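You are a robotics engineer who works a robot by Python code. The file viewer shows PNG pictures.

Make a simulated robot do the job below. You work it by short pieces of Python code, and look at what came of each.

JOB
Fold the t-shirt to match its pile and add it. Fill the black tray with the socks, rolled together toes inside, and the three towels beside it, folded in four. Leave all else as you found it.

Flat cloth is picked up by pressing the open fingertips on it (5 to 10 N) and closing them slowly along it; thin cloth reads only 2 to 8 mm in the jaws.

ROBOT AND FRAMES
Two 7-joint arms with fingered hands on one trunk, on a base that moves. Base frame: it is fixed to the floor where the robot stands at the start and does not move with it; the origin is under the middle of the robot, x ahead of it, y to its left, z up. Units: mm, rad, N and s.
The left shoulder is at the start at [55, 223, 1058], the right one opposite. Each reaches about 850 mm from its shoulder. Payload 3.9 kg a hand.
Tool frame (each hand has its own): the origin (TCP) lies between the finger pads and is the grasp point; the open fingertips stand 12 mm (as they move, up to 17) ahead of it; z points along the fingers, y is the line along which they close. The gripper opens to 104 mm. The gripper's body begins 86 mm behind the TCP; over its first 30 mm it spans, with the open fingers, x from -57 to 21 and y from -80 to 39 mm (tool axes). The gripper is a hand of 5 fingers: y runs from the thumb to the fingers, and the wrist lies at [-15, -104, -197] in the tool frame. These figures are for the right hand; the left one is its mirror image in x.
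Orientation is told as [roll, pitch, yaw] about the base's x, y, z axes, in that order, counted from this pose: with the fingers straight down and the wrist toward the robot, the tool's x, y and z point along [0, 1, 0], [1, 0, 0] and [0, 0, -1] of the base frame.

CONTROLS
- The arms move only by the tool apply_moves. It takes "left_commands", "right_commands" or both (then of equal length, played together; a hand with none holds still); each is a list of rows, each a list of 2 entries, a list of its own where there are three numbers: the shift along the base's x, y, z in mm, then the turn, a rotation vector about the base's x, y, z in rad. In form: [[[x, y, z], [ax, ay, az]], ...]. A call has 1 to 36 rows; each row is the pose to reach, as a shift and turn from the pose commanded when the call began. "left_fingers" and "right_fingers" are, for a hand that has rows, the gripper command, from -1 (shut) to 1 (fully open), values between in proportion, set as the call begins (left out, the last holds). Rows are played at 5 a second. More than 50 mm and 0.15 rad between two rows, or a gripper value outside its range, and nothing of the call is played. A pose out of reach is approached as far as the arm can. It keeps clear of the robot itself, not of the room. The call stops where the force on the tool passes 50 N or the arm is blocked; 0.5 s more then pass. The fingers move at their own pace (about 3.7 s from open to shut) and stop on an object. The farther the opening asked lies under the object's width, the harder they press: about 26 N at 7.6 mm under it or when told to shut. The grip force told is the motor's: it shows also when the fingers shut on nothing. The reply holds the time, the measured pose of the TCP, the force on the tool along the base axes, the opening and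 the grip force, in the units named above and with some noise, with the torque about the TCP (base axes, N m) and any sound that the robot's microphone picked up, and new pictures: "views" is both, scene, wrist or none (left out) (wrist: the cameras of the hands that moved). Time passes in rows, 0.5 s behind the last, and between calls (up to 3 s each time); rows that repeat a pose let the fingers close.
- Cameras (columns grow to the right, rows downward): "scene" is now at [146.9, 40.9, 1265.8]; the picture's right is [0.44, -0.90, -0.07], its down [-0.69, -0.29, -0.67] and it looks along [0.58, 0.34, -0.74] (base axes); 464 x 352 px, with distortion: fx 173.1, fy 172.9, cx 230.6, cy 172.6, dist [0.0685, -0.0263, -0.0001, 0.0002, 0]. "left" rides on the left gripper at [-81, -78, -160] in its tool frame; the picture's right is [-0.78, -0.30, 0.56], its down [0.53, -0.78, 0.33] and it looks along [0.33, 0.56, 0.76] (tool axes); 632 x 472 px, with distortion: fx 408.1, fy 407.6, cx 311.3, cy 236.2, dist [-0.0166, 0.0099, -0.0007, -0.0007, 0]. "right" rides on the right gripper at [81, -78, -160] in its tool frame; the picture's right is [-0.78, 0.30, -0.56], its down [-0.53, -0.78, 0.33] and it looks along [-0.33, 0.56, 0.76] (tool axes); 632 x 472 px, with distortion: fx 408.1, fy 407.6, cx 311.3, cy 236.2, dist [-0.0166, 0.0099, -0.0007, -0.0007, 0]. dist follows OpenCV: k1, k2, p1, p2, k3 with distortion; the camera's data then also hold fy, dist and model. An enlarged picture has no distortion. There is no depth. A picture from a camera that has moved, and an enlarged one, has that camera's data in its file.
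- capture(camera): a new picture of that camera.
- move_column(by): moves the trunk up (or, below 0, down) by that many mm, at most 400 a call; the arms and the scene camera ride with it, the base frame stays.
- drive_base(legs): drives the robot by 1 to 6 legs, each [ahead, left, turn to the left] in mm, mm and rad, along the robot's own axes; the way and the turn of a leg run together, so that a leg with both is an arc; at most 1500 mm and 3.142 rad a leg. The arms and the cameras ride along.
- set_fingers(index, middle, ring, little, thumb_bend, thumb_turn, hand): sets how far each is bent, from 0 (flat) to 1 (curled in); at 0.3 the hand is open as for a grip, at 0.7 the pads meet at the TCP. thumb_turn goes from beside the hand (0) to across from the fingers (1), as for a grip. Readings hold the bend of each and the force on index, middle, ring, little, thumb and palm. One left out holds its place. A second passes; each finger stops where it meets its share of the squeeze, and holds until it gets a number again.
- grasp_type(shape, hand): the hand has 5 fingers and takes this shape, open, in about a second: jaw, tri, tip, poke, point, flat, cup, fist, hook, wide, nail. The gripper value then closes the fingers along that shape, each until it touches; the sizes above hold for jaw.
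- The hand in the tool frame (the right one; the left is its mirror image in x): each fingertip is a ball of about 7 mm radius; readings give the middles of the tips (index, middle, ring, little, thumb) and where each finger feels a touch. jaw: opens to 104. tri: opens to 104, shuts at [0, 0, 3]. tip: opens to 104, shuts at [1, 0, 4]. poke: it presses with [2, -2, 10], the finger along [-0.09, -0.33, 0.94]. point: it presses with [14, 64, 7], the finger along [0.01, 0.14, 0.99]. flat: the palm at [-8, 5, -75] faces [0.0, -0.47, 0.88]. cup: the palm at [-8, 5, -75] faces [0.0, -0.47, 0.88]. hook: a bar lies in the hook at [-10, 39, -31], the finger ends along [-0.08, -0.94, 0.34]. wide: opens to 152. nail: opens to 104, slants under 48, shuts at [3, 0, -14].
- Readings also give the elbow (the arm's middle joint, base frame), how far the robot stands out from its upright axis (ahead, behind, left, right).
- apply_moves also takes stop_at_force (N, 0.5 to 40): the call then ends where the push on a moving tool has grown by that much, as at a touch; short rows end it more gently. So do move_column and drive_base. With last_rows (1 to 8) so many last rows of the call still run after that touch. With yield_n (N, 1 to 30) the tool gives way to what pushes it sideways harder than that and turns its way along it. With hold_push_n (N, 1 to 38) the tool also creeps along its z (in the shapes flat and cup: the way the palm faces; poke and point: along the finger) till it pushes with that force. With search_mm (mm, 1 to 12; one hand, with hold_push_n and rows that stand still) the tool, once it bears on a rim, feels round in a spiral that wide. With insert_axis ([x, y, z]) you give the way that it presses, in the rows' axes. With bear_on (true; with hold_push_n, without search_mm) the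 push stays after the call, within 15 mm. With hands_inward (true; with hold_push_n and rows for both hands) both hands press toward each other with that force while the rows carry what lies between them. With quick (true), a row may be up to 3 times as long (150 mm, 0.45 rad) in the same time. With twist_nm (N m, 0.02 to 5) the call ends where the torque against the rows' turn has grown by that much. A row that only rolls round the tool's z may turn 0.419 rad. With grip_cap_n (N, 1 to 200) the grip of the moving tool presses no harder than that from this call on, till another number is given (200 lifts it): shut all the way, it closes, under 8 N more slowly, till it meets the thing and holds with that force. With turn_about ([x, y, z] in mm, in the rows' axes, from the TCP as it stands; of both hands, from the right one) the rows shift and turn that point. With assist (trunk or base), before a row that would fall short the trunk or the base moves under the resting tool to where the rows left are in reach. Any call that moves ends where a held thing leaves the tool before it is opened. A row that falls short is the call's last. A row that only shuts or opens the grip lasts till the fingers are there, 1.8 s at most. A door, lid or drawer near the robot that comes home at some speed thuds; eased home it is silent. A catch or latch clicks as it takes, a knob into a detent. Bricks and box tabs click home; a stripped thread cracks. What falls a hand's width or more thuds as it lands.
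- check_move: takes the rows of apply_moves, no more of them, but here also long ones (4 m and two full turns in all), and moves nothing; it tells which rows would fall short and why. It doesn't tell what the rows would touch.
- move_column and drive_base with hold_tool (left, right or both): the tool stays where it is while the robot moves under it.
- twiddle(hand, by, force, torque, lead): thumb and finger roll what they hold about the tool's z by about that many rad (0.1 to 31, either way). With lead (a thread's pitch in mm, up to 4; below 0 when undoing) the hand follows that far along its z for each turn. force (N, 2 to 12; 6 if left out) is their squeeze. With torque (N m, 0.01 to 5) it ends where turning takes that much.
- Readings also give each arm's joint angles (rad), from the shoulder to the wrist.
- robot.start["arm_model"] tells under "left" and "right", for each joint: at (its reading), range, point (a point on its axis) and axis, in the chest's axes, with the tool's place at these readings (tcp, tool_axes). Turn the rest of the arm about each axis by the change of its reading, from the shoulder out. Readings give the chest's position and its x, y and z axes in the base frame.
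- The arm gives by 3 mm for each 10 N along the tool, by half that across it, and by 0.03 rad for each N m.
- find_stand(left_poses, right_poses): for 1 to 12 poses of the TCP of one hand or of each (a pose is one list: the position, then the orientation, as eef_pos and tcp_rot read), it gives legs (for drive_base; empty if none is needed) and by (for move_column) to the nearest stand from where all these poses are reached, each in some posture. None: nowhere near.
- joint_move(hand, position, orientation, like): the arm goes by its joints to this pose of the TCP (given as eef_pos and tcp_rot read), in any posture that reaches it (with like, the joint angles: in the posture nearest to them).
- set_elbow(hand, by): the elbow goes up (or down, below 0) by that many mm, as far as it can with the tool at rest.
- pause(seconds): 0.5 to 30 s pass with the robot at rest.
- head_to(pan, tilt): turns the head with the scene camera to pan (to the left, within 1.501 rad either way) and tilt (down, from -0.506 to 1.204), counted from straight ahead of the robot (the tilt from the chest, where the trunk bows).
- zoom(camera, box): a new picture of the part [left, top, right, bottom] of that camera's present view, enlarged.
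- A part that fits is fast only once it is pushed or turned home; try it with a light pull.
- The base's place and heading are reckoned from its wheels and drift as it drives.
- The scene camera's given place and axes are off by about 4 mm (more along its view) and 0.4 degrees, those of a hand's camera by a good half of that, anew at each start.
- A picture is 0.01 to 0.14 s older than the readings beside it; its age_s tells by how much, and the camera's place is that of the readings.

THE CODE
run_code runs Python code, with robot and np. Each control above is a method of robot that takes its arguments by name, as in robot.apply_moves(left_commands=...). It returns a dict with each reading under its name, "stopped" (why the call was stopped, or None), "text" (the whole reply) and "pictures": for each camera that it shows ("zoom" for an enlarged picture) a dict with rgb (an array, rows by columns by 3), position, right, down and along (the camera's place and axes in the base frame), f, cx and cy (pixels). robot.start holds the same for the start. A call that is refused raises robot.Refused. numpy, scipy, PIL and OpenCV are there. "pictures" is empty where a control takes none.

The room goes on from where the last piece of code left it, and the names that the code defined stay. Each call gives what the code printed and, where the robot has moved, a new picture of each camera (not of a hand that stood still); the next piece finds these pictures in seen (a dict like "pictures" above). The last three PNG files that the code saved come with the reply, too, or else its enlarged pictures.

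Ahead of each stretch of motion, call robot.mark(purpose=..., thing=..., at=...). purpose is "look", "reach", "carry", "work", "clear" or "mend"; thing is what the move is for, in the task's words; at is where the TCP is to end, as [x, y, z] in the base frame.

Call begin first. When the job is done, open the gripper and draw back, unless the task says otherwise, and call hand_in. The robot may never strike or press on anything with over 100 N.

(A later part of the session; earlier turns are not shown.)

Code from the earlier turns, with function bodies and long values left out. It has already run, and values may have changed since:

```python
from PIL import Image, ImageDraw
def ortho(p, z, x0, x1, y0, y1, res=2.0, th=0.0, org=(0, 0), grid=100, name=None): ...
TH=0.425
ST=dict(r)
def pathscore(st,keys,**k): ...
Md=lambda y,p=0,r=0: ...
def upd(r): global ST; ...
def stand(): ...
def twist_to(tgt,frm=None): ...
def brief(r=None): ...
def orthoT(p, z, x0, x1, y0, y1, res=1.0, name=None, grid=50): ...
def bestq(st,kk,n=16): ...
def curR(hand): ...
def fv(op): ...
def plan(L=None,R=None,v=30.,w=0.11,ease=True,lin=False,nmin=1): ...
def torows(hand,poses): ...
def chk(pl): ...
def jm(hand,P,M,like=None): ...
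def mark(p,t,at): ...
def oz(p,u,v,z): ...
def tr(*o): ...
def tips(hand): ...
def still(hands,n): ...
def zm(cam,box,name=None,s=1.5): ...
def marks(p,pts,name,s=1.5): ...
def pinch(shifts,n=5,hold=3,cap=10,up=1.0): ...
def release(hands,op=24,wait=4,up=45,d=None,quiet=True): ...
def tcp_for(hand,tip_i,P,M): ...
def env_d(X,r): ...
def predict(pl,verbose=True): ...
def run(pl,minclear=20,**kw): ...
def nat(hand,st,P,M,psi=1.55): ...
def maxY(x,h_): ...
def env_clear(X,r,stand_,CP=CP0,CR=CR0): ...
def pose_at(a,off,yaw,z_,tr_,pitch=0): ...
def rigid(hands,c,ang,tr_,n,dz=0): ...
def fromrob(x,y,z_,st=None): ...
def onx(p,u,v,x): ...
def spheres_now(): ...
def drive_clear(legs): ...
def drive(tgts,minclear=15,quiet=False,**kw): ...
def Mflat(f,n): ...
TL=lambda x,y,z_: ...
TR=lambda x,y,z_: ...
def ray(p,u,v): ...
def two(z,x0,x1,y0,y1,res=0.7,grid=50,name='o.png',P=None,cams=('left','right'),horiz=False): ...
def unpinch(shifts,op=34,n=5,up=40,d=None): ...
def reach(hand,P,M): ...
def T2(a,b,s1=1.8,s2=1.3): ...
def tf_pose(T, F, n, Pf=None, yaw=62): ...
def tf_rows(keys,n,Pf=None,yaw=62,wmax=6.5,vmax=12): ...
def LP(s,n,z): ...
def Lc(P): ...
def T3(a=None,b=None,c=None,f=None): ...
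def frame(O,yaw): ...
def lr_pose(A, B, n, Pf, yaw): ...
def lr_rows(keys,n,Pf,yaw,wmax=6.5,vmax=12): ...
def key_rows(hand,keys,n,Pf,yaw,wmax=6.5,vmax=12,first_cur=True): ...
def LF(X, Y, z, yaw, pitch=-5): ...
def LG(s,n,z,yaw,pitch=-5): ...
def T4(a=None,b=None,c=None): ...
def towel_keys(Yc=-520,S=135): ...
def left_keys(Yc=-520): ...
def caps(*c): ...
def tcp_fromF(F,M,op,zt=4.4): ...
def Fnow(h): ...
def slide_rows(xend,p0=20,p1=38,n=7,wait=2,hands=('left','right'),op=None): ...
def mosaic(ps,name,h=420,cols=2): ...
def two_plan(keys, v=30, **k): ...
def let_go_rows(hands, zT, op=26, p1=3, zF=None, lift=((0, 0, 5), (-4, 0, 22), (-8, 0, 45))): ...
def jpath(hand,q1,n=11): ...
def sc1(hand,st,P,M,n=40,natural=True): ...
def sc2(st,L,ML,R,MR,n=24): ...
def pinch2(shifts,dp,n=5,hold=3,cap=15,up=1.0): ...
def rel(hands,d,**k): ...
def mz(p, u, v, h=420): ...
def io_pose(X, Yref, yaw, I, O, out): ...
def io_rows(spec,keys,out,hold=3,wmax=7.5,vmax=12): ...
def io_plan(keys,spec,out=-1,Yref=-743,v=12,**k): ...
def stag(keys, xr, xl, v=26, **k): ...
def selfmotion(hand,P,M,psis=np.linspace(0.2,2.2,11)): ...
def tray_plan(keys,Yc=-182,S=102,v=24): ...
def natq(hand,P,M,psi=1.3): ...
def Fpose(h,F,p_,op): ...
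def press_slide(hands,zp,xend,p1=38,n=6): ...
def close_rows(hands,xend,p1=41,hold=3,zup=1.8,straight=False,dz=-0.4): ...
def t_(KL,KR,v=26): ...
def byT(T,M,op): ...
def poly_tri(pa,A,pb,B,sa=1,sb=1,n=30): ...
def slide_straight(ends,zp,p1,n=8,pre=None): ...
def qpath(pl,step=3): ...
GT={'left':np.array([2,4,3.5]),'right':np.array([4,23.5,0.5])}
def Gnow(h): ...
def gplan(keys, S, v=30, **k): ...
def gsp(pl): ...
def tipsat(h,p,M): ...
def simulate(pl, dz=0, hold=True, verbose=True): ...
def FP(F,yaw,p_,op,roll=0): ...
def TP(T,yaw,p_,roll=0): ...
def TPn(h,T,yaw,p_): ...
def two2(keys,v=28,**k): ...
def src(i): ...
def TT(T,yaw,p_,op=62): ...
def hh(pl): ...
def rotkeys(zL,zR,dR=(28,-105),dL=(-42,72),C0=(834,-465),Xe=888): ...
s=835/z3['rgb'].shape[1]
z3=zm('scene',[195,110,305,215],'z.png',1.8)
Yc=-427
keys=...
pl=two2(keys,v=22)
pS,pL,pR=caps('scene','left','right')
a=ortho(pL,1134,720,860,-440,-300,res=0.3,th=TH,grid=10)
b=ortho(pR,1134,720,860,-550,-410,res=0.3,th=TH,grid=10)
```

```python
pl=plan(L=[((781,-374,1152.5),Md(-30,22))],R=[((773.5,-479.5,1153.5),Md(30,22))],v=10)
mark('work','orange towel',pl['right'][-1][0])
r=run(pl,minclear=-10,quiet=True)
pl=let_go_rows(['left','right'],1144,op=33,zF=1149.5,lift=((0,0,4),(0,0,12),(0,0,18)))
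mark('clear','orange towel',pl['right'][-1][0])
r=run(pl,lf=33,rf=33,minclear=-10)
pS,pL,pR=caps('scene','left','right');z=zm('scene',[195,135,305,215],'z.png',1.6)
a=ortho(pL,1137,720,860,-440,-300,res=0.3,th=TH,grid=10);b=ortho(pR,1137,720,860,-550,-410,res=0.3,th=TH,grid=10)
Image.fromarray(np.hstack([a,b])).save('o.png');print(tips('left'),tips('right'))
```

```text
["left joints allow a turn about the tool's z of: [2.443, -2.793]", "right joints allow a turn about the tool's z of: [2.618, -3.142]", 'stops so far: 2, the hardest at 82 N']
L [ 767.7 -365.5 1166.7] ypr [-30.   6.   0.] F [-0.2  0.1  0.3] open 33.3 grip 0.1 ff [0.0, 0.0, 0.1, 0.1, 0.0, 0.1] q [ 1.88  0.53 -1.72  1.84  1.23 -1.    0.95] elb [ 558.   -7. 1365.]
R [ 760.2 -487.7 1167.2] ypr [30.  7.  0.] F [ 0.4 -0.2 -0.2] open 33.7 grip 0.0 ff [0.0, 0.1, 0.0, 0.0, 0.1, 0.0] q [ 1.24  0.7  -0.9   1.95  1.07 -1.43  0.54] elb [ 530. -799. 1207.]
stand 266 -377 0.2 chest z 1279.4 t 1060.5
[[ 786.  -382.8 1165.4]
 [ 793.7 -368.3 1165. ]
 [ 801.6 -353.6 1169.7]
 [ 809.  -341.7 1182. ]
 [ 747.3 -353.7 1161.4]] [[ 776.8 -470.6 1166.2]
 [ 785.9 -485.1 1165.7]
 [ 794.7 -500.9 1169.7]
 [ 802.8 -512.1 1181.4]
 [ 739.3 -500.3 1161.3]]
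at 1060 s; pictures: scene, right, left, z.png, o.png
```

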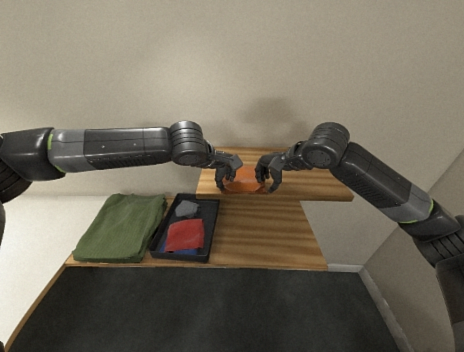

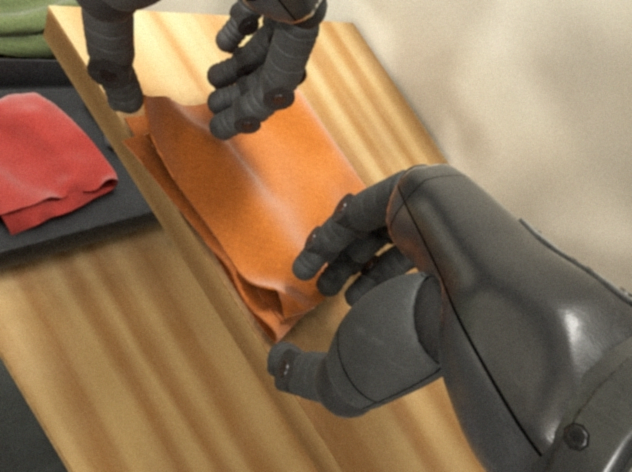

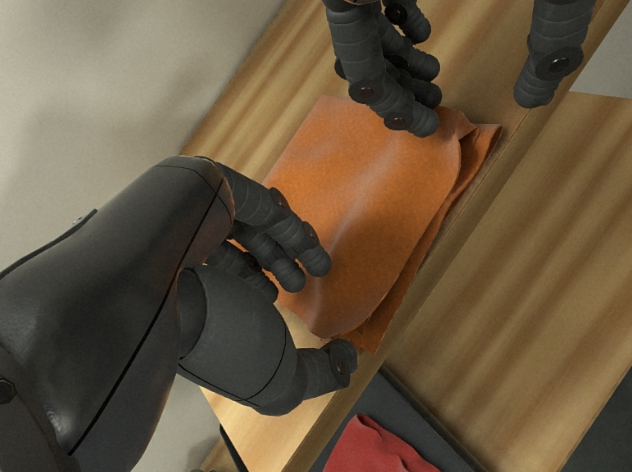

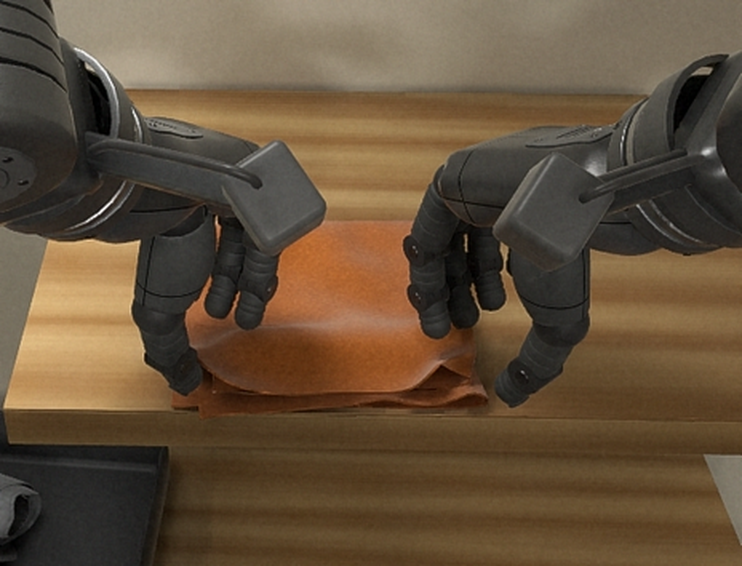

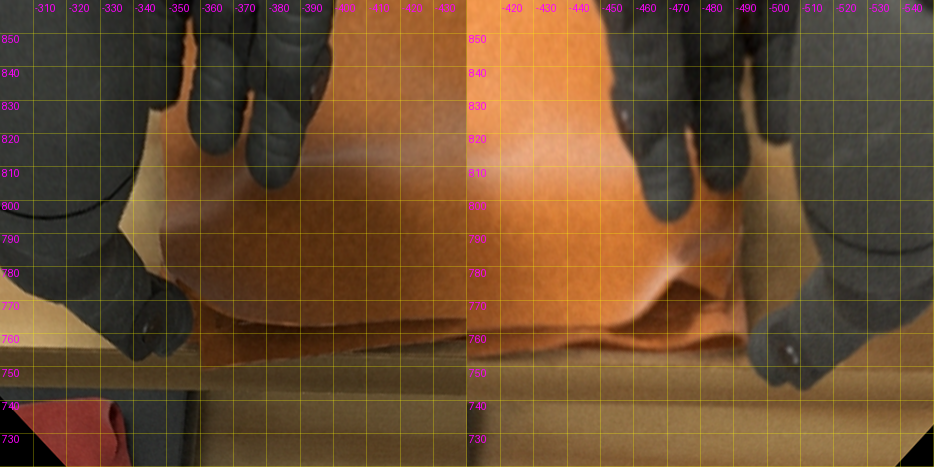

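```python
YW={'left':-30,'right':30}
pl={}
for h,Fs,Fe in (('left',(789,-381),(761,-381)),('right',(788,-471),(759,-471))):
    F0=Fnow(h);rows=[]
    for i,(p_,z_) in enumerate(zip((7,9,12,16,20,23,24,24),(1166,1166,1165,1162,1156,1148,1142,1139.6))):
        op=min(68,33+5.6*(i+1));f=min(1,(i+1)/5);F=[F0[0]+(Fs[0]-F0[0])*f,F0[1]+(Fs[1]-F0[1])*f,z_];rows.append(Fpose(h,F,p_,op))
    rows.append(Fpose(h,[*Fs,1139.3],24,68))
    n=7
    for i in range(1,n+1):
        f=i/n;f=f*f*(3-2*f)*.5+.5*f;rows.append(Fpose(h,[Fs[0]+(Fe[0]-Fs[0])*f,Fs[1],1139.3],24+20*f,68))
    pl[h]=rows
print(chk(pl),min(x[0] for x in hh(pl)));qpath(pl,8)
mark('reach','orange towel',pl['right'][-1][0])
r=run(pl,lf=68,rf=68,minclear=-10);print(tips('left'),tips('right'))
pS,pL,pR=caps('scene','left','right');z1=zm('left',[250,90,540,350]);z2=zm('right',[90,95,380,355]);z3=zm('scene',[205,160,285,215]);mosaic([z1,z2,z3],'m.png',h=472)
```

```text
['every row is in reach'] 21
left [ 1.88  0.53 -1.72  1.84  1.23 -1.    0.95]
   7 [ 755. -361. 1127.] [ 1.67  0.68 -1.74  2.11  0.55 -0.92  1.34]
   15 [ 733. -365. 1114.] [ 1.35  0.76 -1.7   2.26 -0.19 -1.    1.6 ]
right [ 1.24  0.7  -0.9   1.95  1.07 -1.43  0.54]
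   7 [ 754. -491. 1127.] [ 0.95  0.85 -0.87  2.17  0.73 -1.07  0.65]
   15 [ 731. -487. 1114.] [ 0.53  0.91 -0.74  2.31  0.17 -0.71  0.87]
["left joints allow a turn about the tool's z of: [4.014, -1.222]", "right joints allow a turn about the tool's z of: [1.745, -0.698]", 'stops so far: 2, the hardest at 82 N']
L [ 732.  -364.9 1116. ] ypr [-30.  44.  -0.] F [ 0.4 -0.3  3. ] open 67.7 grip 0.2 ff [0.0, 0.0, 0.0, 0.0, 0.0, 0.0] q [ 1.36  0.76 -1.7   2.26 -0.19 -0.98  1.61] elb [ 523.   55. 1224.]
R [ 730.2 -488.  1114.7] ypr [30. 44. -1.] F [-0.5  0.8  2. ] open 68.8 grip 0.0 ff [0.0, 0.0, 0.1, 0.1, 0.0, 0.1] q [ 0.53  0.92 -0.74  2.31  0.17 -0.7   0.88] elb [ 397. -854. 1108.]
stand 266 -377 0.2 chest z 1279.4 t 1064.9
[[ 756.7 -386.5 1141.5]
 [ 765.2 -371.1 1141.8]
 [ 772.1 -357.1 1144.9]
 [ 770.7 -339.  1152.7]
 [ 707.8 -350.7 1084.5]] [[ 755.8 -466.1 1139.9]
 [ 763.7 -481.  1139.7]
 [ 769.7 -497.6 1143.2]
 [ 769.8 -512.9 1154.8]
 [ 705.9 -502.4 1083.1]]
at 1065 s; pictures: scene, right, left, m.png
```

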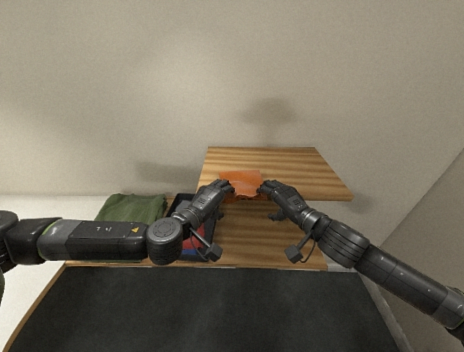

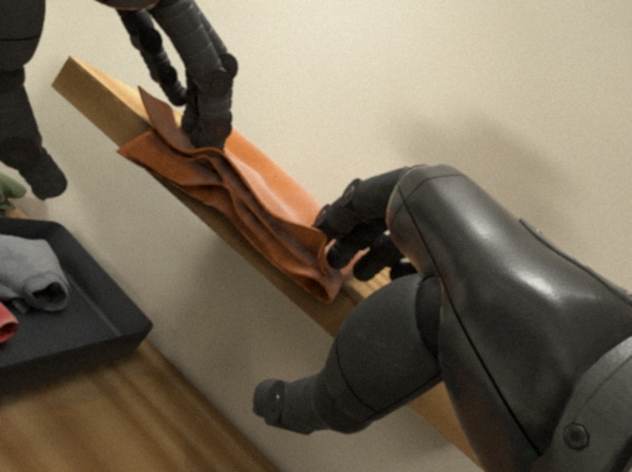

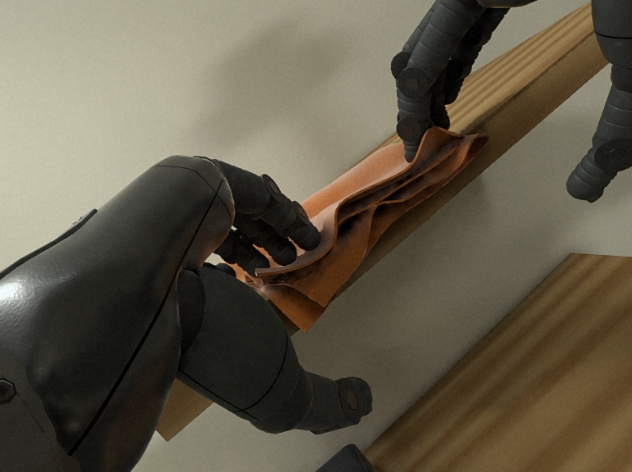

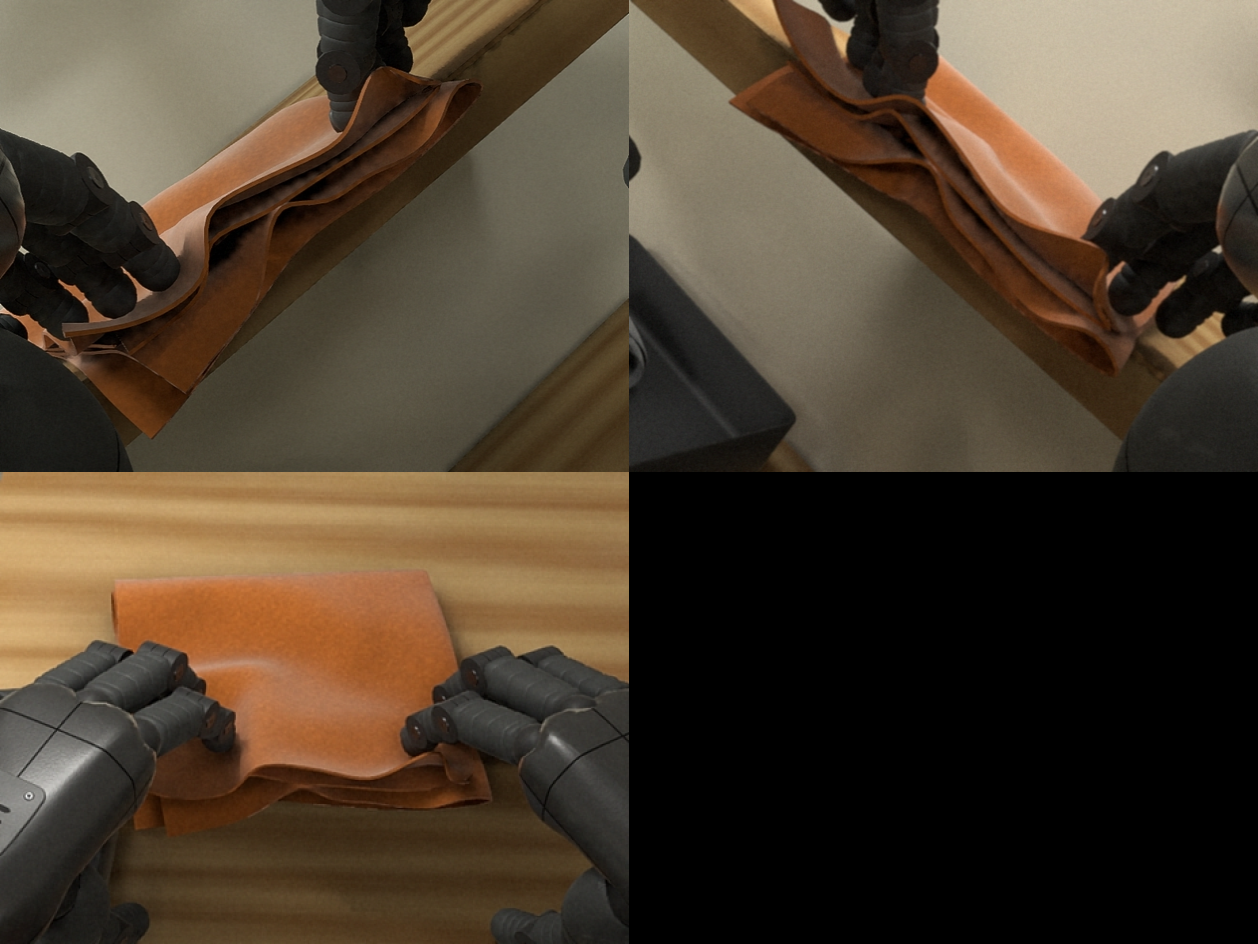

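```python
k=632/629
for n_,a,b in (('2nd corner',(153,438),(101,102)),('top at L idx',(215,205),(291,102)),('2nd bump',(283,205),(303,166)),('bottom loop',(481,87),(488,374)),('top peak R',(378,68),(474,245))):
    print(n_,tr((z1,a[0]*k,a[1]),(z2,b[0]*k,b[1])))
print('top corner',tr((pL,256,268),(pR,139,87)))
za=zm('left',[230,210,370,340],'a.png',1.3);zb=zm('right',[250,200,380,320],'b.png',1.3)
```

```text
2nd corner (array([ 736.9, -352.9, 1110.2]), [1.1, 1.1])
top at L idx (array([ 734.5, -404.3, 1147.8]), [1.4, 1.4])
2nd bump (array([ 732.6, -419.1, 1136.4]), [1.3, 1.3])
bottom loop (array([ 738.1, -493.6, 1124.4]), [0.9, 0.9])
top peak R (array([ 738.4, -469. , 1148.6]), [0.8, 0.8])
top corner (array([ 724.2, -353.4, 1149.1]), [2.9, 2.9])
at 1065 s; pictures: a.png, b.png
```

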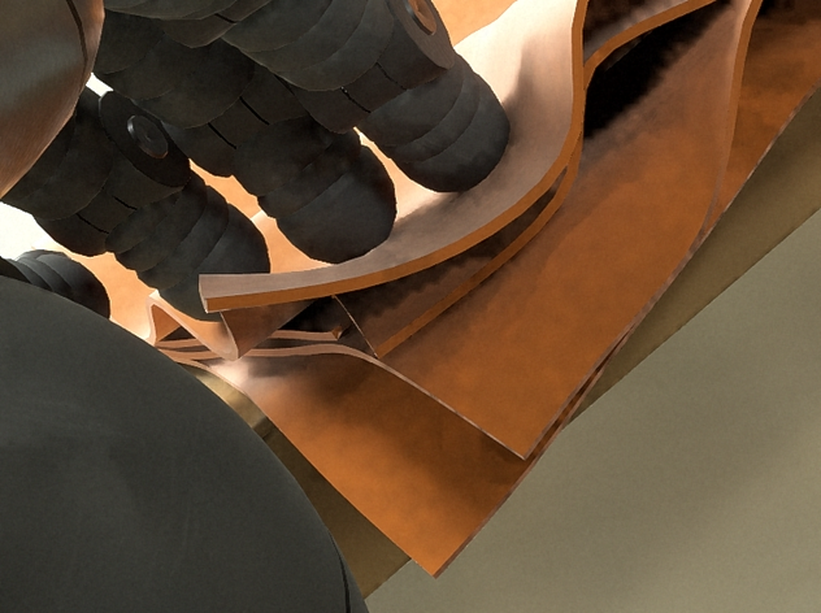

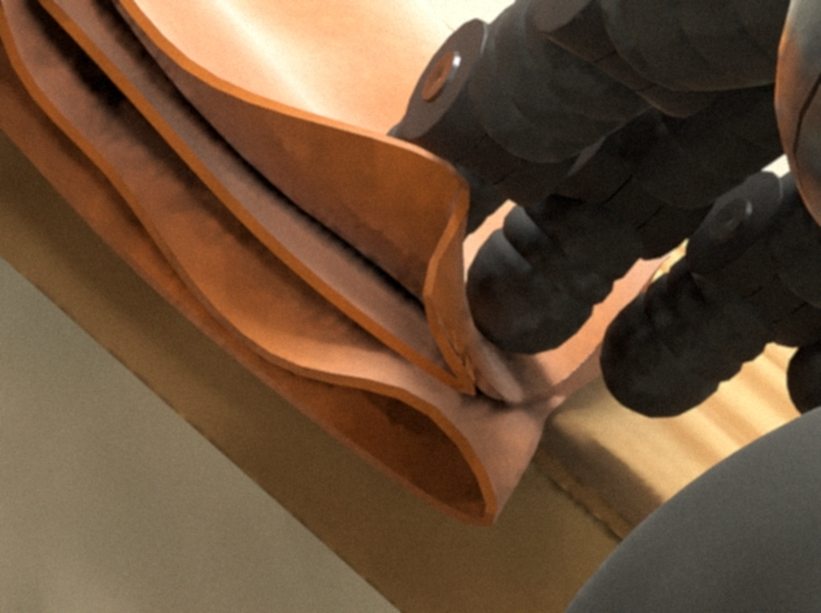

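```python
ops=[max(0,68-5.6*i) for i in range(1,14)]
ps_=[46,48,50,52,54,55,56,56,55,52,49,46,45]
FX=[762,763,764,764,764,764,763.5,762.5,760.7,758.8,756.8,755,754.5]
pl={}
for h,dx,Y,zc in (('left',0,-380,1140.2),('right',-2,-472.5,1139.7)):
    rows=[]
    for op,p_,X in zip(ops,ps_,FX):
        f=1-op/68;M=Md(YW[h],p_)
        rows.append((tcp_fromF([X+dx,Y,zc+3.5*np.clip((f-.8)/.2,0,1)],M,op,zt=4.4-.6*f),M))
    print(h,[(p+M@np.array([0,-(op+14.6)/2,3.3])).round().tolist() for (p,M),op in zip(rows,ops)])
    rows+=[(rows[-1][0]+[-1,0,1.5],rows[-1][1])]*3;pl[h]=rows
print(chk(pl),min(x[0] for x in hh(pl)));qpath(pl,2);simulate(pl)
print([j['range'] for j in robot.start['arm_model']['left']['joints']] if 'joints' in robot.start['arm_model']['left'] else robot.start['arm_model']['left'])
```

```text
left [[715.0, -353.0, 1086.0], [721.0, -356.0, 1088.0], [727.0, -358.0, 1090.0], [731.0, -361.0, 1093.0], [736.0, -364.0, 1097.0], [739.0, -366.0, 1101.0], [742.0, -368.0, 1105.0], [744.0, -369.0, 1109.0], [744.0, -370.0, 1114.0], [744.0, -372.0, 1120.0], [745.0, -373.0, 1127.0], [745.0, -374.0, 1133.0], [745.0, -375.0, 1134.0]]
right [[713.0, -500.0, 1085.0], [719.0, -497.0, 1087.0], [725.0, -494.0, 1090.0], [729.0, -491.0, 1093.0], [734.0, -489.0, 1096.0], [737.0, -487.0, 1100.0], [740.0, -485.0, 1104.0], [742.0, -483.0, 1109.0], [742.0, -482.0, 1114.0], [742.0, -481.0, 1120.0], [743.0, -480.0, 1126.0], [743.0, -478.0, 1132.0], [743.0, -478.0, 1133.0]]
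['every row is in reach'] 52
left [ 1.36  0.76 -1.7   2.26 -0.19 -0.98  1.61]
   1 [ 740. -366. 1117.] [ 1.31  0.75 -1.69  2.23 -0.31 -0.97  1.65]
   3 [ 745. -369. 1119.] [ 1.26  0.75 -1.67  2.2  -0.43 -0.97  1.7 ]
   5 [ 749. -371. 1122.] [ 1.23  0.74 -1.66  2.18 -0.52 -0.96  1.74]
   7 [ 750. -373. 1127.] [ 1.22  0.73 -1.66  2.18 -0.54 -0.96  1.74]
   9 [ 749. -374. 1133.] [ 1.29  0.73 -1.66  2.2  -0.38 -0.97  1.68]
   11 [ 748. -376. 1141.] [ 1.4   0.72 -1.67  2.22 -0.14 -0.98  1.6 ]
   13 [ 747. -376. 1143.] [ 1.42  0.72 -1.67  2.22 -0.1  -0.99  1.59]
   15 [ 747. -376. 1143.] [ 1.42  0.72 -1.67  2.22 -0.1  -0.99  1.59]
right [ 0.53  0.92 -0.74  2.31  0.17 -0.7   0.88]
   1 [ 738. -486. 1116.] [ 0.48  0.88 -0.71  2.28  0.07 -0.63  0.9 ]
   3 [ 743. -483. 1119.] [ 0.41  0.84 -0.67  2.25 -0.02 -0.56  0.92]
   5 [ 747. -481. 1122.] [ 0.37  0.8  -0.64  2.23 -0.09 -0.5   0.93]
   7 [ 748. -479. 1126.] [ 0.37  0.79 -0.63  2.23 -0.1  -0.49  0.93]
   9 [ 747. -478. 1132.] [ 0.48  0.83 -0.69  2.26  0.01 -0.6   0.91]
   11 [ 746. -477. 1140.] [ 0.63  0.87 -0.77  2.28  0.19 -0.73  0.87]
   13 [ 745. -476. 1142.] [ 0.65  0.87 -0.78  2.29  0.23 -0.76  0.86]
   15 [ 745. -476. 1142.] [ 0.65  0.87 -0.78  2.29  0.23 -0.76  0.86]
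0 left err 0.3 body 136 {} 
   min [ 1.22  0.72 -1.7   2.17 -0.55 -0.99  1.59] max [ 1.42  0.76 -1.66  2.24 -0.1  -0.96  1.75]
0 right err 0.3 body 143 {} 
   min [ 0.36  0.79 -0.78  2.23 -0.11 -0.76  0.86] max [ 0.65  0.9  -0.63  2.29  0.23 -0.49  0.93]
{'at': [0.3379, 2.27818, 0.56915, 1.1753, 2.1567, -1.78425, 0.03107], 'range': [[-1.15192, 2.96706], [-0.40143, 2.56563], [-2.56563, 2.56563], [0.03491, 2.51327], [-2.86234, 2.86234], [-2.00713, 2.00713], [-3.00197, 3.00197]], 'point': [[39.4, 151.3, 0.9], [39.4, 220.9, 1.0], [18.2, 295.4, 61.4], [-18.1, 462.4, 215.7], [23.6, 476.0, 304.2], [131.5, 469.4, 479.1], [171.1, 469.5, 441.0]], 'axis': [[0.0003, -1.0, -0.002], [0.9433, -0.0004, 0.3318], [0.2159, -0.7587, -0.6146], [0.7207, 0.5485, -0.424], [-0.5247, 0.0319, -0.8507], [-0.021, -0.9995, -0.0246], [-0.7206, -0.002, 0.6934]], 'slides': [False, False, False, False, False, False, False], 'tcp': [265.8, 454.9, 300.9], 'tool_axes': [[-0.0006, 1.0, 0.0022], [0.9874, 0.0003, 0.1582], [0.1582, 0.0023, -0.9874]]}
at 1065 s; pictures: scene
```

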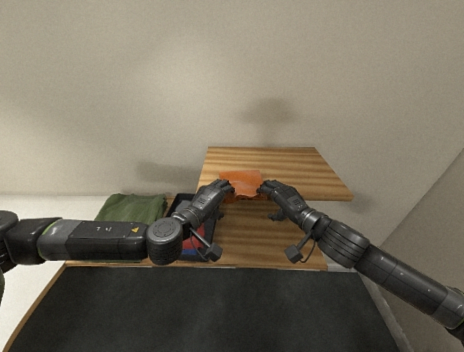

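```python
mark('work','orange towel',pl['right'][-1][0])
r=run(pl,lf=0,rf=0,grip_cap_n=16,minclear=-10);print(tips('left'),tips('right'))
pS,pL,pR=caps('scene','left','right');z1=zm('left',[250,90,540,360]);z2=zm('right',[90,95,380,365]);z3=zm('left',[260,260,390,380]);z4=zm('right',[240,265,370,385]);mosaic([z1,z2,z3,z4],'m.png',h=472)
```

```text
["left joints allow a turn about the tool's z of: [4.014, -1.222]", "right joints allow a turn about the tool's z of: [1.571, -0.698]", 'stops so far: 2, the hardest at 82 N']
L [ 746.7 -377.1 1144.4] ypr [-30.  45.   0.] F [ 1.1 -1.8  5.7] open 0.0 grip 16.1 ff [0.1, 0.0, 0.0, 0.0, 0.1, 0.0] q [ 1.42  0.71 -1.66  2.22 -0.1  -1.    1.58] elb [ 536.   43. 1239.]
R [ 744.7 -476.4 1143.2] ypr [30. 45.  0.] F [0.8 1.7 3.3] open 0.0 grip 16.0 ff [0.0, 0.0, 0.1, 0.0, 0.0, 0.1] q [ 0.66  0.88 -0.78  2.29  0.23 -0.76  0.87] elb [ 424. -845. 1114.]
stand 266 -377 0.2 chest z 1278.4 t 1069.0
[[ 752.6 -383.1 1145.4]
 [ 758.1 -371.1 1144.1]
 [ 761.9 -354.  1144.8]
 [ 786.5 -351.4 1181.9]
 [ 741.5 -373.8 1132.3]] [[ 750.2 -469.4 1144.1]
 [ 758.7 -480.9 1144.1]
 [ 757.7 -500.1 1142.8]
 [ 759.9 -516.9 1153.2]
 [ 741.9 -479.4 1132.9]]
at 1072 s; pictures: scene, right, left, m.png
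```

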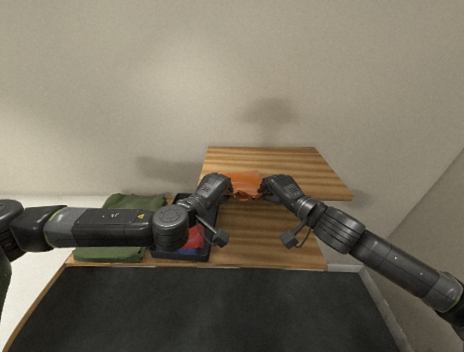

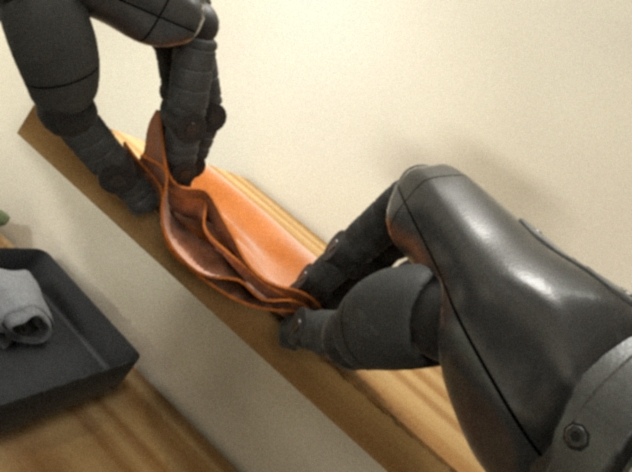

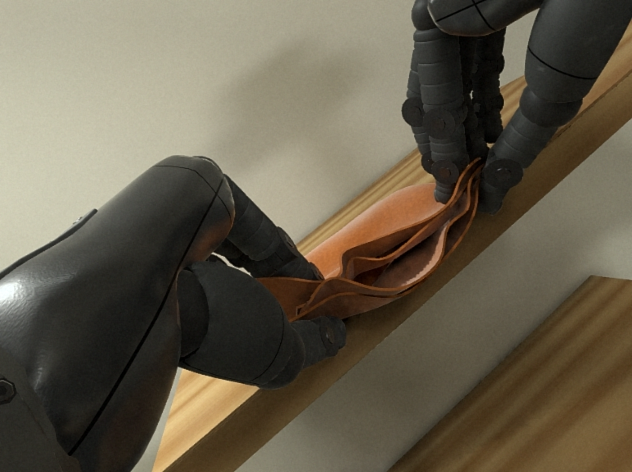

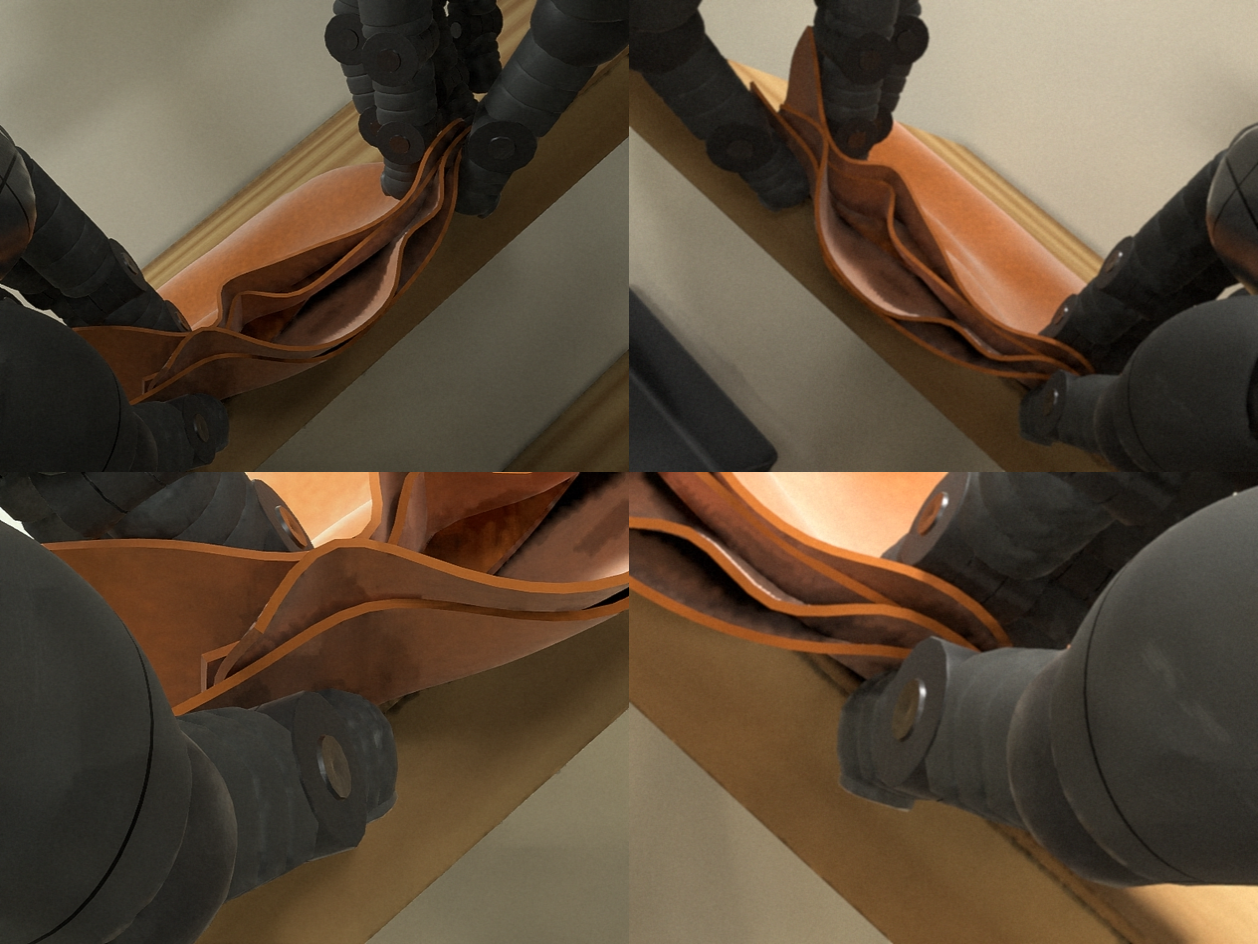

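```python
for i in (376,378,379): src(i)
print(GT,ST['left_fingertips'],ST['right_fingertips'])
zt_=zm('scene',[135,180,235,275],'z.png',1.8)
a=ortho(zt_,828,690,1070,-340,-20,res=0.6,th=TH,grid=20);b=ortho(zt_,859,690,1070,-340,-20,res=0.6,th=TH,grid=20)
Image.fromarray(np.hstack([a,b])).save('o.png')
```

```text
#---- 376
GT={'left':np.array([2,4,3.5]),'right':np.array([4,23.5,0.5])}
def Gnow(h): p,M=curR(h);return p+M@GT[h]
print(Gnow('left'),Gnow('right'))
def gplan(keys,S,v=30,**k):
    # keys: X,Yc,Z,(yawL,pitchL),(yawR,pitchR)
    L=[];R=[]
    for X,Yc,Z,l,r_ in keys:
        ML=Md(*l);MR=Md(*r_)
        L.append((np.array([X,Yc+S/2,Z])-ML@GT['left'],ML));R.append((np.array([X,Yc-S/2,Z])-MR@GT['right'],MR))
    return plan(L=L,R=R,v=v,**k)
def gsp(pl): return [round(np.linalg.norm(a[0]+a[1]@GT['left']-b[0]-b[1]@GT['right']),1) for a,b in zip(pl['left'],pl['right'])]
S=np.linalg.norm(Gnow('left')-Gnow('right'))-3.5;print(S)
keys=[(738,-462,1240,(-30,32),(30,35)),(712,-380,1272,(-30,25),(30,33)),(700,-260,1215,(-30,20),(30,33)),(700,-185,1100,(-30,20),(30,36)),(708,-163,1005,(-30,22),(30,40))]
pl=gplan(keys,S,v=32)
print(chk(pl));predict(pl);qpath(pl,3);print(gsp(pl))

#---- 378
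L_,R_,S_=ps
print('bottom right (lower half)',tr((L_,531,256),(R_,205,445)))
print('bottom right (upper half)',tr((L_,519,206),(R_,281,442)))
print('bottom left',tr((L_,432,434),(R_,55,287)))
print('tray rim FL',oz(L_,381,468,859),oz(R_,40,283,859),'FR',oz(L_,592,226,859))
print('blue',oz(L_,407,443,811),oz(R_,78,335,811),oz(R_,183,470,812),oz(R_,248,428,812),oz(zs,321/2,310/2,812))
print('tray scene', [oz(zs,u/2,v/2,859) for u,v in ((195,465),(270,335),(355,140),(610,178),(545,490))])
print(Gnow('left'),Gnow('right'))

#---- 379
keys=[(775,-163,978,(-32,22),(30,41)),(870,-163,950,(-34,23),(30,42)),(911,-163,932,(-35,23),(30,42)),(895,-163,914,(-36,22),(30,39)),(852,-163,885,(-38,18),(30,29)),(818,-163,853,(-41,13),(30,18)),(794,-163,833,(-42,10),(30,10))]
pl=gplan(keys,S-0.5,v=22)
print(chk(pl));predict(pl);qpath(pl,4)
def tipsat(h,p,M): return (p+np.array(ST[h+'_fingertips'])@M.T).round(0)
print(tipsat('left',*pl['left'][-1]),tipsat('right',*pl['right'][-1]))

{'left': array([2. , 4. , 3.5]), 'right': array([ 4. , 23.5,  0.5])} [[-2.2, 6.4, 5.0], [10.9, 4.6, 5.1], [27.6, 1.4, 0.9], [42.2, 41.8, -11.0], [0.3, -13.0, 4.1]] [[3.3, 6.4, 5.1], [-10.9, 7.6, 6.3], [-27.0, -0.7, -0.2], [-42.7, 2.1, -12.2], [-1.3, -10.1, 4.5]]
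at 1072 s; pictures: z.png, o.png
```

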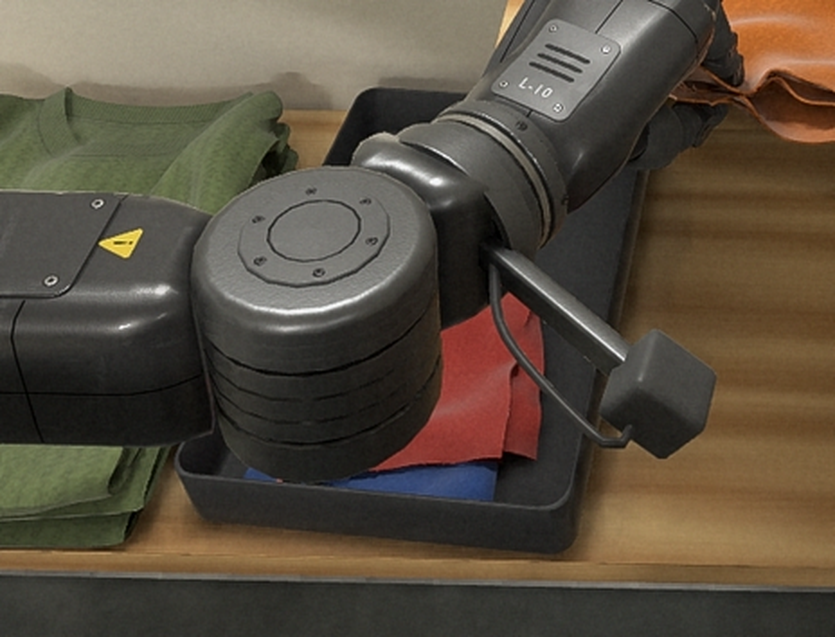

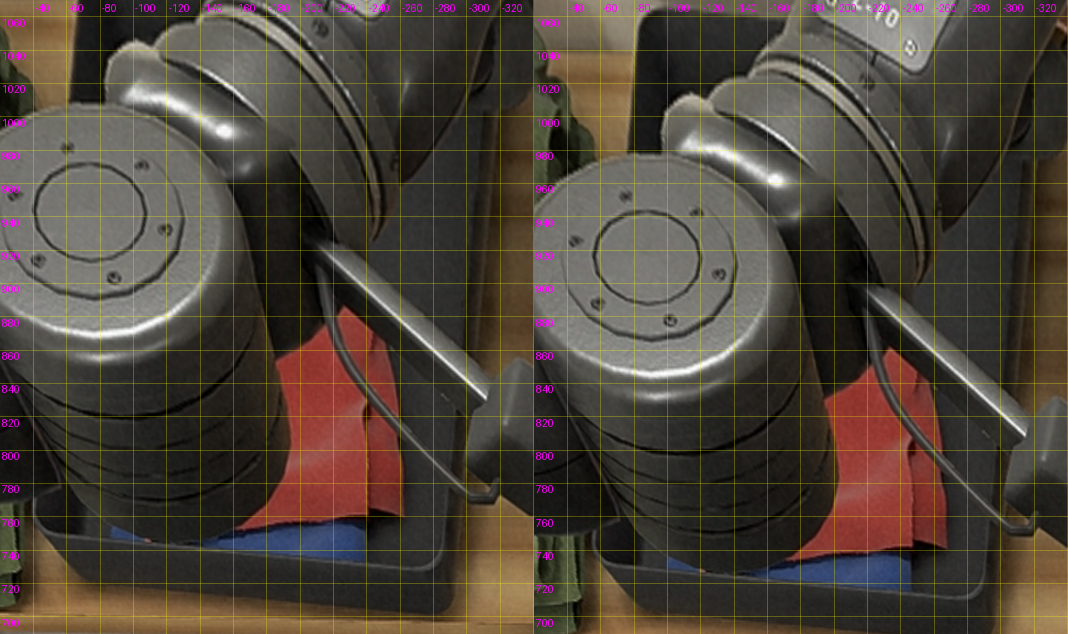

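```python
GT={'left':np.array([1,-3.5,4.5]),'right':np.array([-1.5,-2,5])}
print(Gnow('left'),Gnow('right'));S=np.linalg.norm(Gnow('left')-Gnow('right'));print(S)
S=min(S,100.5)
keys=[(746,-427,1168,(-30,43),(30,43)),(738,-420,1232,(-30,33),(30,36)),(712,-360,1272,(-30,25),(30,33)),(698,-255,1215,(-30,20),(30,33)),(698,-187,1105,(-30,20),(30,36)),(708,-167,1020,(-30,22),(30,40))]
pl=gplan(keys,S,v=30)
print(len(pl['left']),chk(pl));predict(pl);qpath(pl,4);print(gsp(pl),min(x[0] for x in hh(pl)))
```

```text
[ 747.86 -376.63 1138.75] [ 747.32 -476.58 1138.25]
99.95443286895184
19 ['every row is in reach']
pred left {} elbow end [ 348.  162. 1269.] q [ 1.5   1.41 -1.89  2.13  0.63 -0.31  0.82]
pred right {} elbow end [ 539. -635. 1082.] q [ 0.92  0.16 -1.51  1.86 -0.32 -1.17  1.32]
left [ 1.42  0.71 -1.66  2.22 -0.1  -1.    1.58]
   3 [ 736. -369. 1243.] [ 1.85  0.71 -1.6   2.19  0.69 -1.    1.33]
   7 [ 705. -269. 1265.] [ 2.02  1.01 -1.61  2.24  1.18 -0.95  0.95]
   11 [ 699. -180. 1190.] [ 1.9   1.31 -1.71  2.28  1.21 -0.78  0.66]
   15 [ 700. -130. 1084.] [ 1.68  1.44 -1.86  2.23  0.96 -0.48  0.6 ]
   18 [ 709. -119. 1025.] [ 1.5   1.41 -1.89  2.13  0.63 -0.31  0.82]
right [ 0.66  0.88 -0.78  2.29  0.23 -0.76  0.87]
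   3 [ 734. -467. 1243.] [ 1.13  0.81 -0.8   2.29  0.73 -1.16  0.78]
   7 [ 703. -367. 1265.] [ 1.33  0.46 -0.95  2.26  0.62 -1.49  0.96]
   11 [ 696. -277. 1190.] [ 1.22  0.24 -1.2   2.15  0.27 -1.47  1.08]
   15 [ 698. -228. 1084.] [ 1.02  0.16 -1.43  1.99 -0.12 -1.3   1.22]
   18 [ 706. -217. 1025.] [ 0.92  0.16 -1.51  1.86 -0.32 -1.17  1.32]
[np.float64(99.9), np.float64(100.1), np.float64(100.1), np.float64(99.9), np.float64(99.8), np.float64(99.9), np.float64(99.9), np.float64(99.9), np.float64(99.9), np.float64(99.9), np.float64(99.9), np.float64(99.9), np.float64(99.9), np.float64(99.9), np.float64(100.0), np.float64(100.0), np.float64(99.9), np.float64(99.9), np.float64(100.0)] 44
at 1072 s; pictures: scene
```

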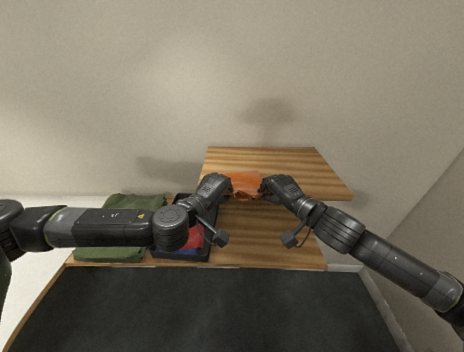

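```python
mark('carry','orange towel',pl['left'][-1][0])
r=run(pl,hold=1)
pS,pL,pR=caps('scene','left','right');zs=zm('scene',[120,175,250,290],'z.png',1.8)
```

```text
["left joints allow a turn about the tool's z of: [0.0, -2.443]", "right joints allow a turn about the tool's z of: [1.047, -2.443]", 'stops so far: 2, the hardest at 82 N']
L [ 709.3 -117.4 1022. ] ypr [-30.  22.  -0.] F [ 0.  -1.4  0.2] open 0.0 grip 15.9 ff [0.0, 0.0, 0.1, 0.0, 0.0, 0.1] q [ 1.48  1.4  -1.87  2.14  0.6  -0.33  0.85] elb [ 351.  165. 1267.]
R [ 706.1 -216.7 1024. ] ypr [30. 40.  0.] F [ 0.8  1.7 -1. ] open 0.0 grip 16.2 ff [0.1, 0.1, 0.1, 0.0, 0.0, 0.0] q [ 0.91  0.17 -1.5   1.87 -0.32 -1.16  1.32] elb [ 537. -637. 1081.]
stand 266 -377 0.2 chest z 1279.4 t 1077.2
at 1077 s; pictures: scene, right, left, z.png
```

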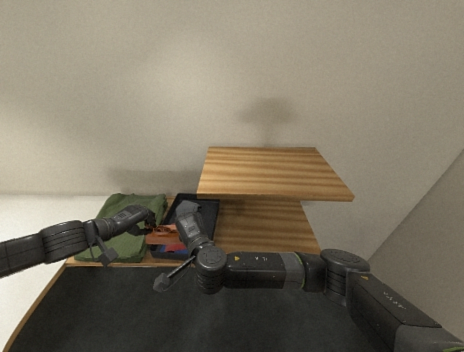

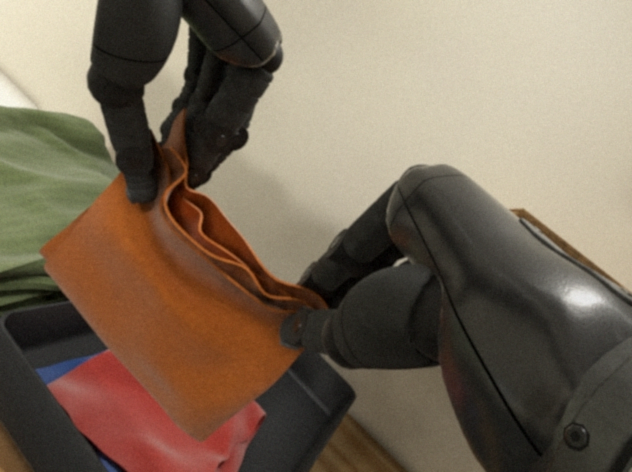

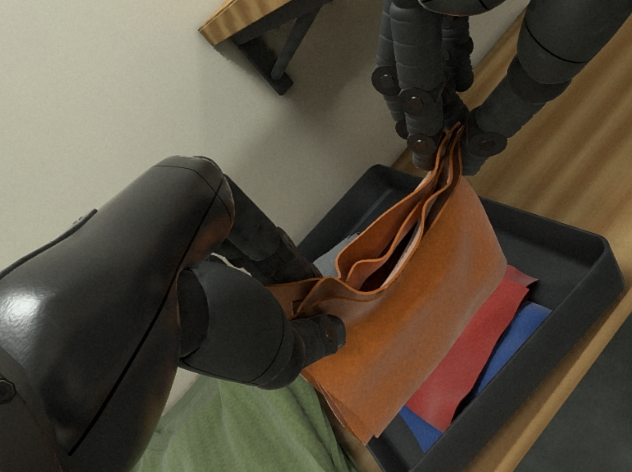

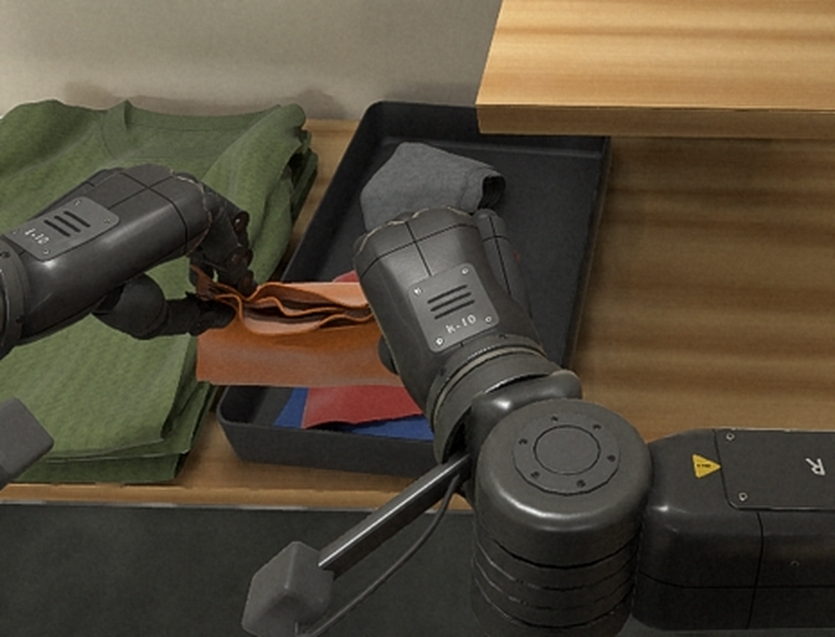

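```python
print('bottom right',tr((pL,506,268),(pR,200,441)))
print('bottom left',tr((pL,364,446),(pR,42,252)),tr((pL,379,436),(pR,46,271)))
print('red NL',tr((pL,443,432),(pR,47,386)),'blue NL',oz(pL,424,451,812),'red NR',oz(pL,539,279,822),oz(pL,531,290,826),'blue NR',oz(pL,553,310,813))
print('red far right',oz(pR,262,407,828))
print('rim',oz(pL,600,238,859),oz(pL,378,166,859),oz(pR,2,318,859),oz(pR,355,395,859))
print(Gnow('left'),Gnow('right'))
```

```text
bottom right (array([ 728.4, -217.3,  908.1]), [0.9, 0.9])
bottom left (array([714.5, -71.8, 931.2]), [0.6, 0.6]) (array([715.8, -80.6, 923.3]), [0.1, 0.1])
red NL (array([ 750.1, -103.1,  819.4]), [2.9, 2.9]) blue NL [754.8 -79.6 812. ] red NR [ 758.2 -253.2  822. ] [ 755.5 -239.7  826. ] blue NR [ 737.9 -235.6  813. ]
red far right [ 910.3 -234.5  828. ]
rim [ 715.9 -285.1  859. ] [1020.8 -311.   859. ] [728.7 -61.2 859. ] [1019.6 -312.5  859. ]
[ 708.4  -115.74 1016.53] [ 708.23 -217.17 1018.87]
at 1077 s; pictures: none, as the robot has not moved
```

```python
Yc=-180;S=100.5
keys=[(770,-176,992,(-32,22),(30,41),0),(858,Yc,964,(-33,23),(30,42),1),(895,Yc,944,(-34,23),(30,42),2),(882,Yc,924,(-34,22),(30,39),3),(840,Yc,895,(-35,18),(30,29),4),(807,Yc,864,(-36,14),(30,18),5),(786,Yc,844,(-36,11),(30,11),5)]
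L=[];R=[]
for X,Y,Z,l,r_,dx in keys:
    ML=Md(*l);MR=Md(*r_)
    L.append((np.array([X+dx,Y+S/2,Z-dx*.3*(Z>900)])-ML@GT['left'],ML));R.append((np.array([X-dx,Y-S/2,Z])-MR@GT['right'],MR))
pl=plan(L=L,R=R,v=22)
print(len(pl['left']),chk(pl));predict(pl);qpath(pl,4);print(min(x[0] for x in hh(pl)))
print(tipsat('left',*pl['left'][-1]),tipsat('right',*pl['right'][-1]))
```

```text
18 ['every row is in reach']
pred left {} elbow end [ 495.   84. 1222.] q [ 1.36  0.87 -2.12  1.45  0.76 -0.02  0.75]
pred right {'upper': (27, 7), 'bracket': (52, 9)} elbow end [ 561. -581. 1115.] q [ 1.05 -0.   -1.67  1.16  0.32 -0.78  1.17]
left [ 1.48  1.4  -1.87  2.14  0.6  -0.33  0.85]
   3 [ 778. -128.  995.] [ 1.48  1.18 -1.92  1.85  0.66 -0.19  0.82]
   7 [ 859. -131.  969.] [ 1.55  0.92 -2.09  1.48  0.77  0.03  0.82]
   11 [ 873. -132.  918.] [ 1.49  0.79 -2.18  1.29  0.8   0.14  0.84]
   15 [ 809. -132.  865.] [ 1.39  0.86 -2.13  1.43  0.77  0.02  0.76]
   17 [ 792. -132.  849.] [ 1.36  0.87 -2.12  1.45  0.76 -0.02  0.75]
right [ 0.91  0.17 -1.5   1.87 -0.32 -1.16  1.32]
   3 [ 775. -226.  995.] [ 0.93  0.18 -1.48  1.63 -0.37 -0.91  1.4 ]
   7 [ 854. -230.  969.] [ 0.96  0.11 -1.44  1.28 -0.44 -0.64  1.51]
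   11 [ 863. -230.  918.] [ 0.96  0.04 -1.48  1.1  -0.35 -0.56  1.49]
   15 [ 797. -229.  865.] [ 1.04  0.02 -1.64  1.19  0.19 -0.74  1.24]
   17 [ 781. -228.  849.] [ 1.05 -0.   -1.67  1.16  0.32 -0.78  1.17]
18
[[ 796. -137.  846.]
 [ 803. -126.  845.]
 [ 809. -109.  849.]
 [ 826. -102.  864.]
 [ 784. -125.  844.]] [[ 788. -223.  846.]
 [ 794. -234.  845.]
 [ 794. -252.  849.]
 [ 802. -266.  862.]
 [ 776. -235.  842.]]
at 1077 s; pictures: scene
```

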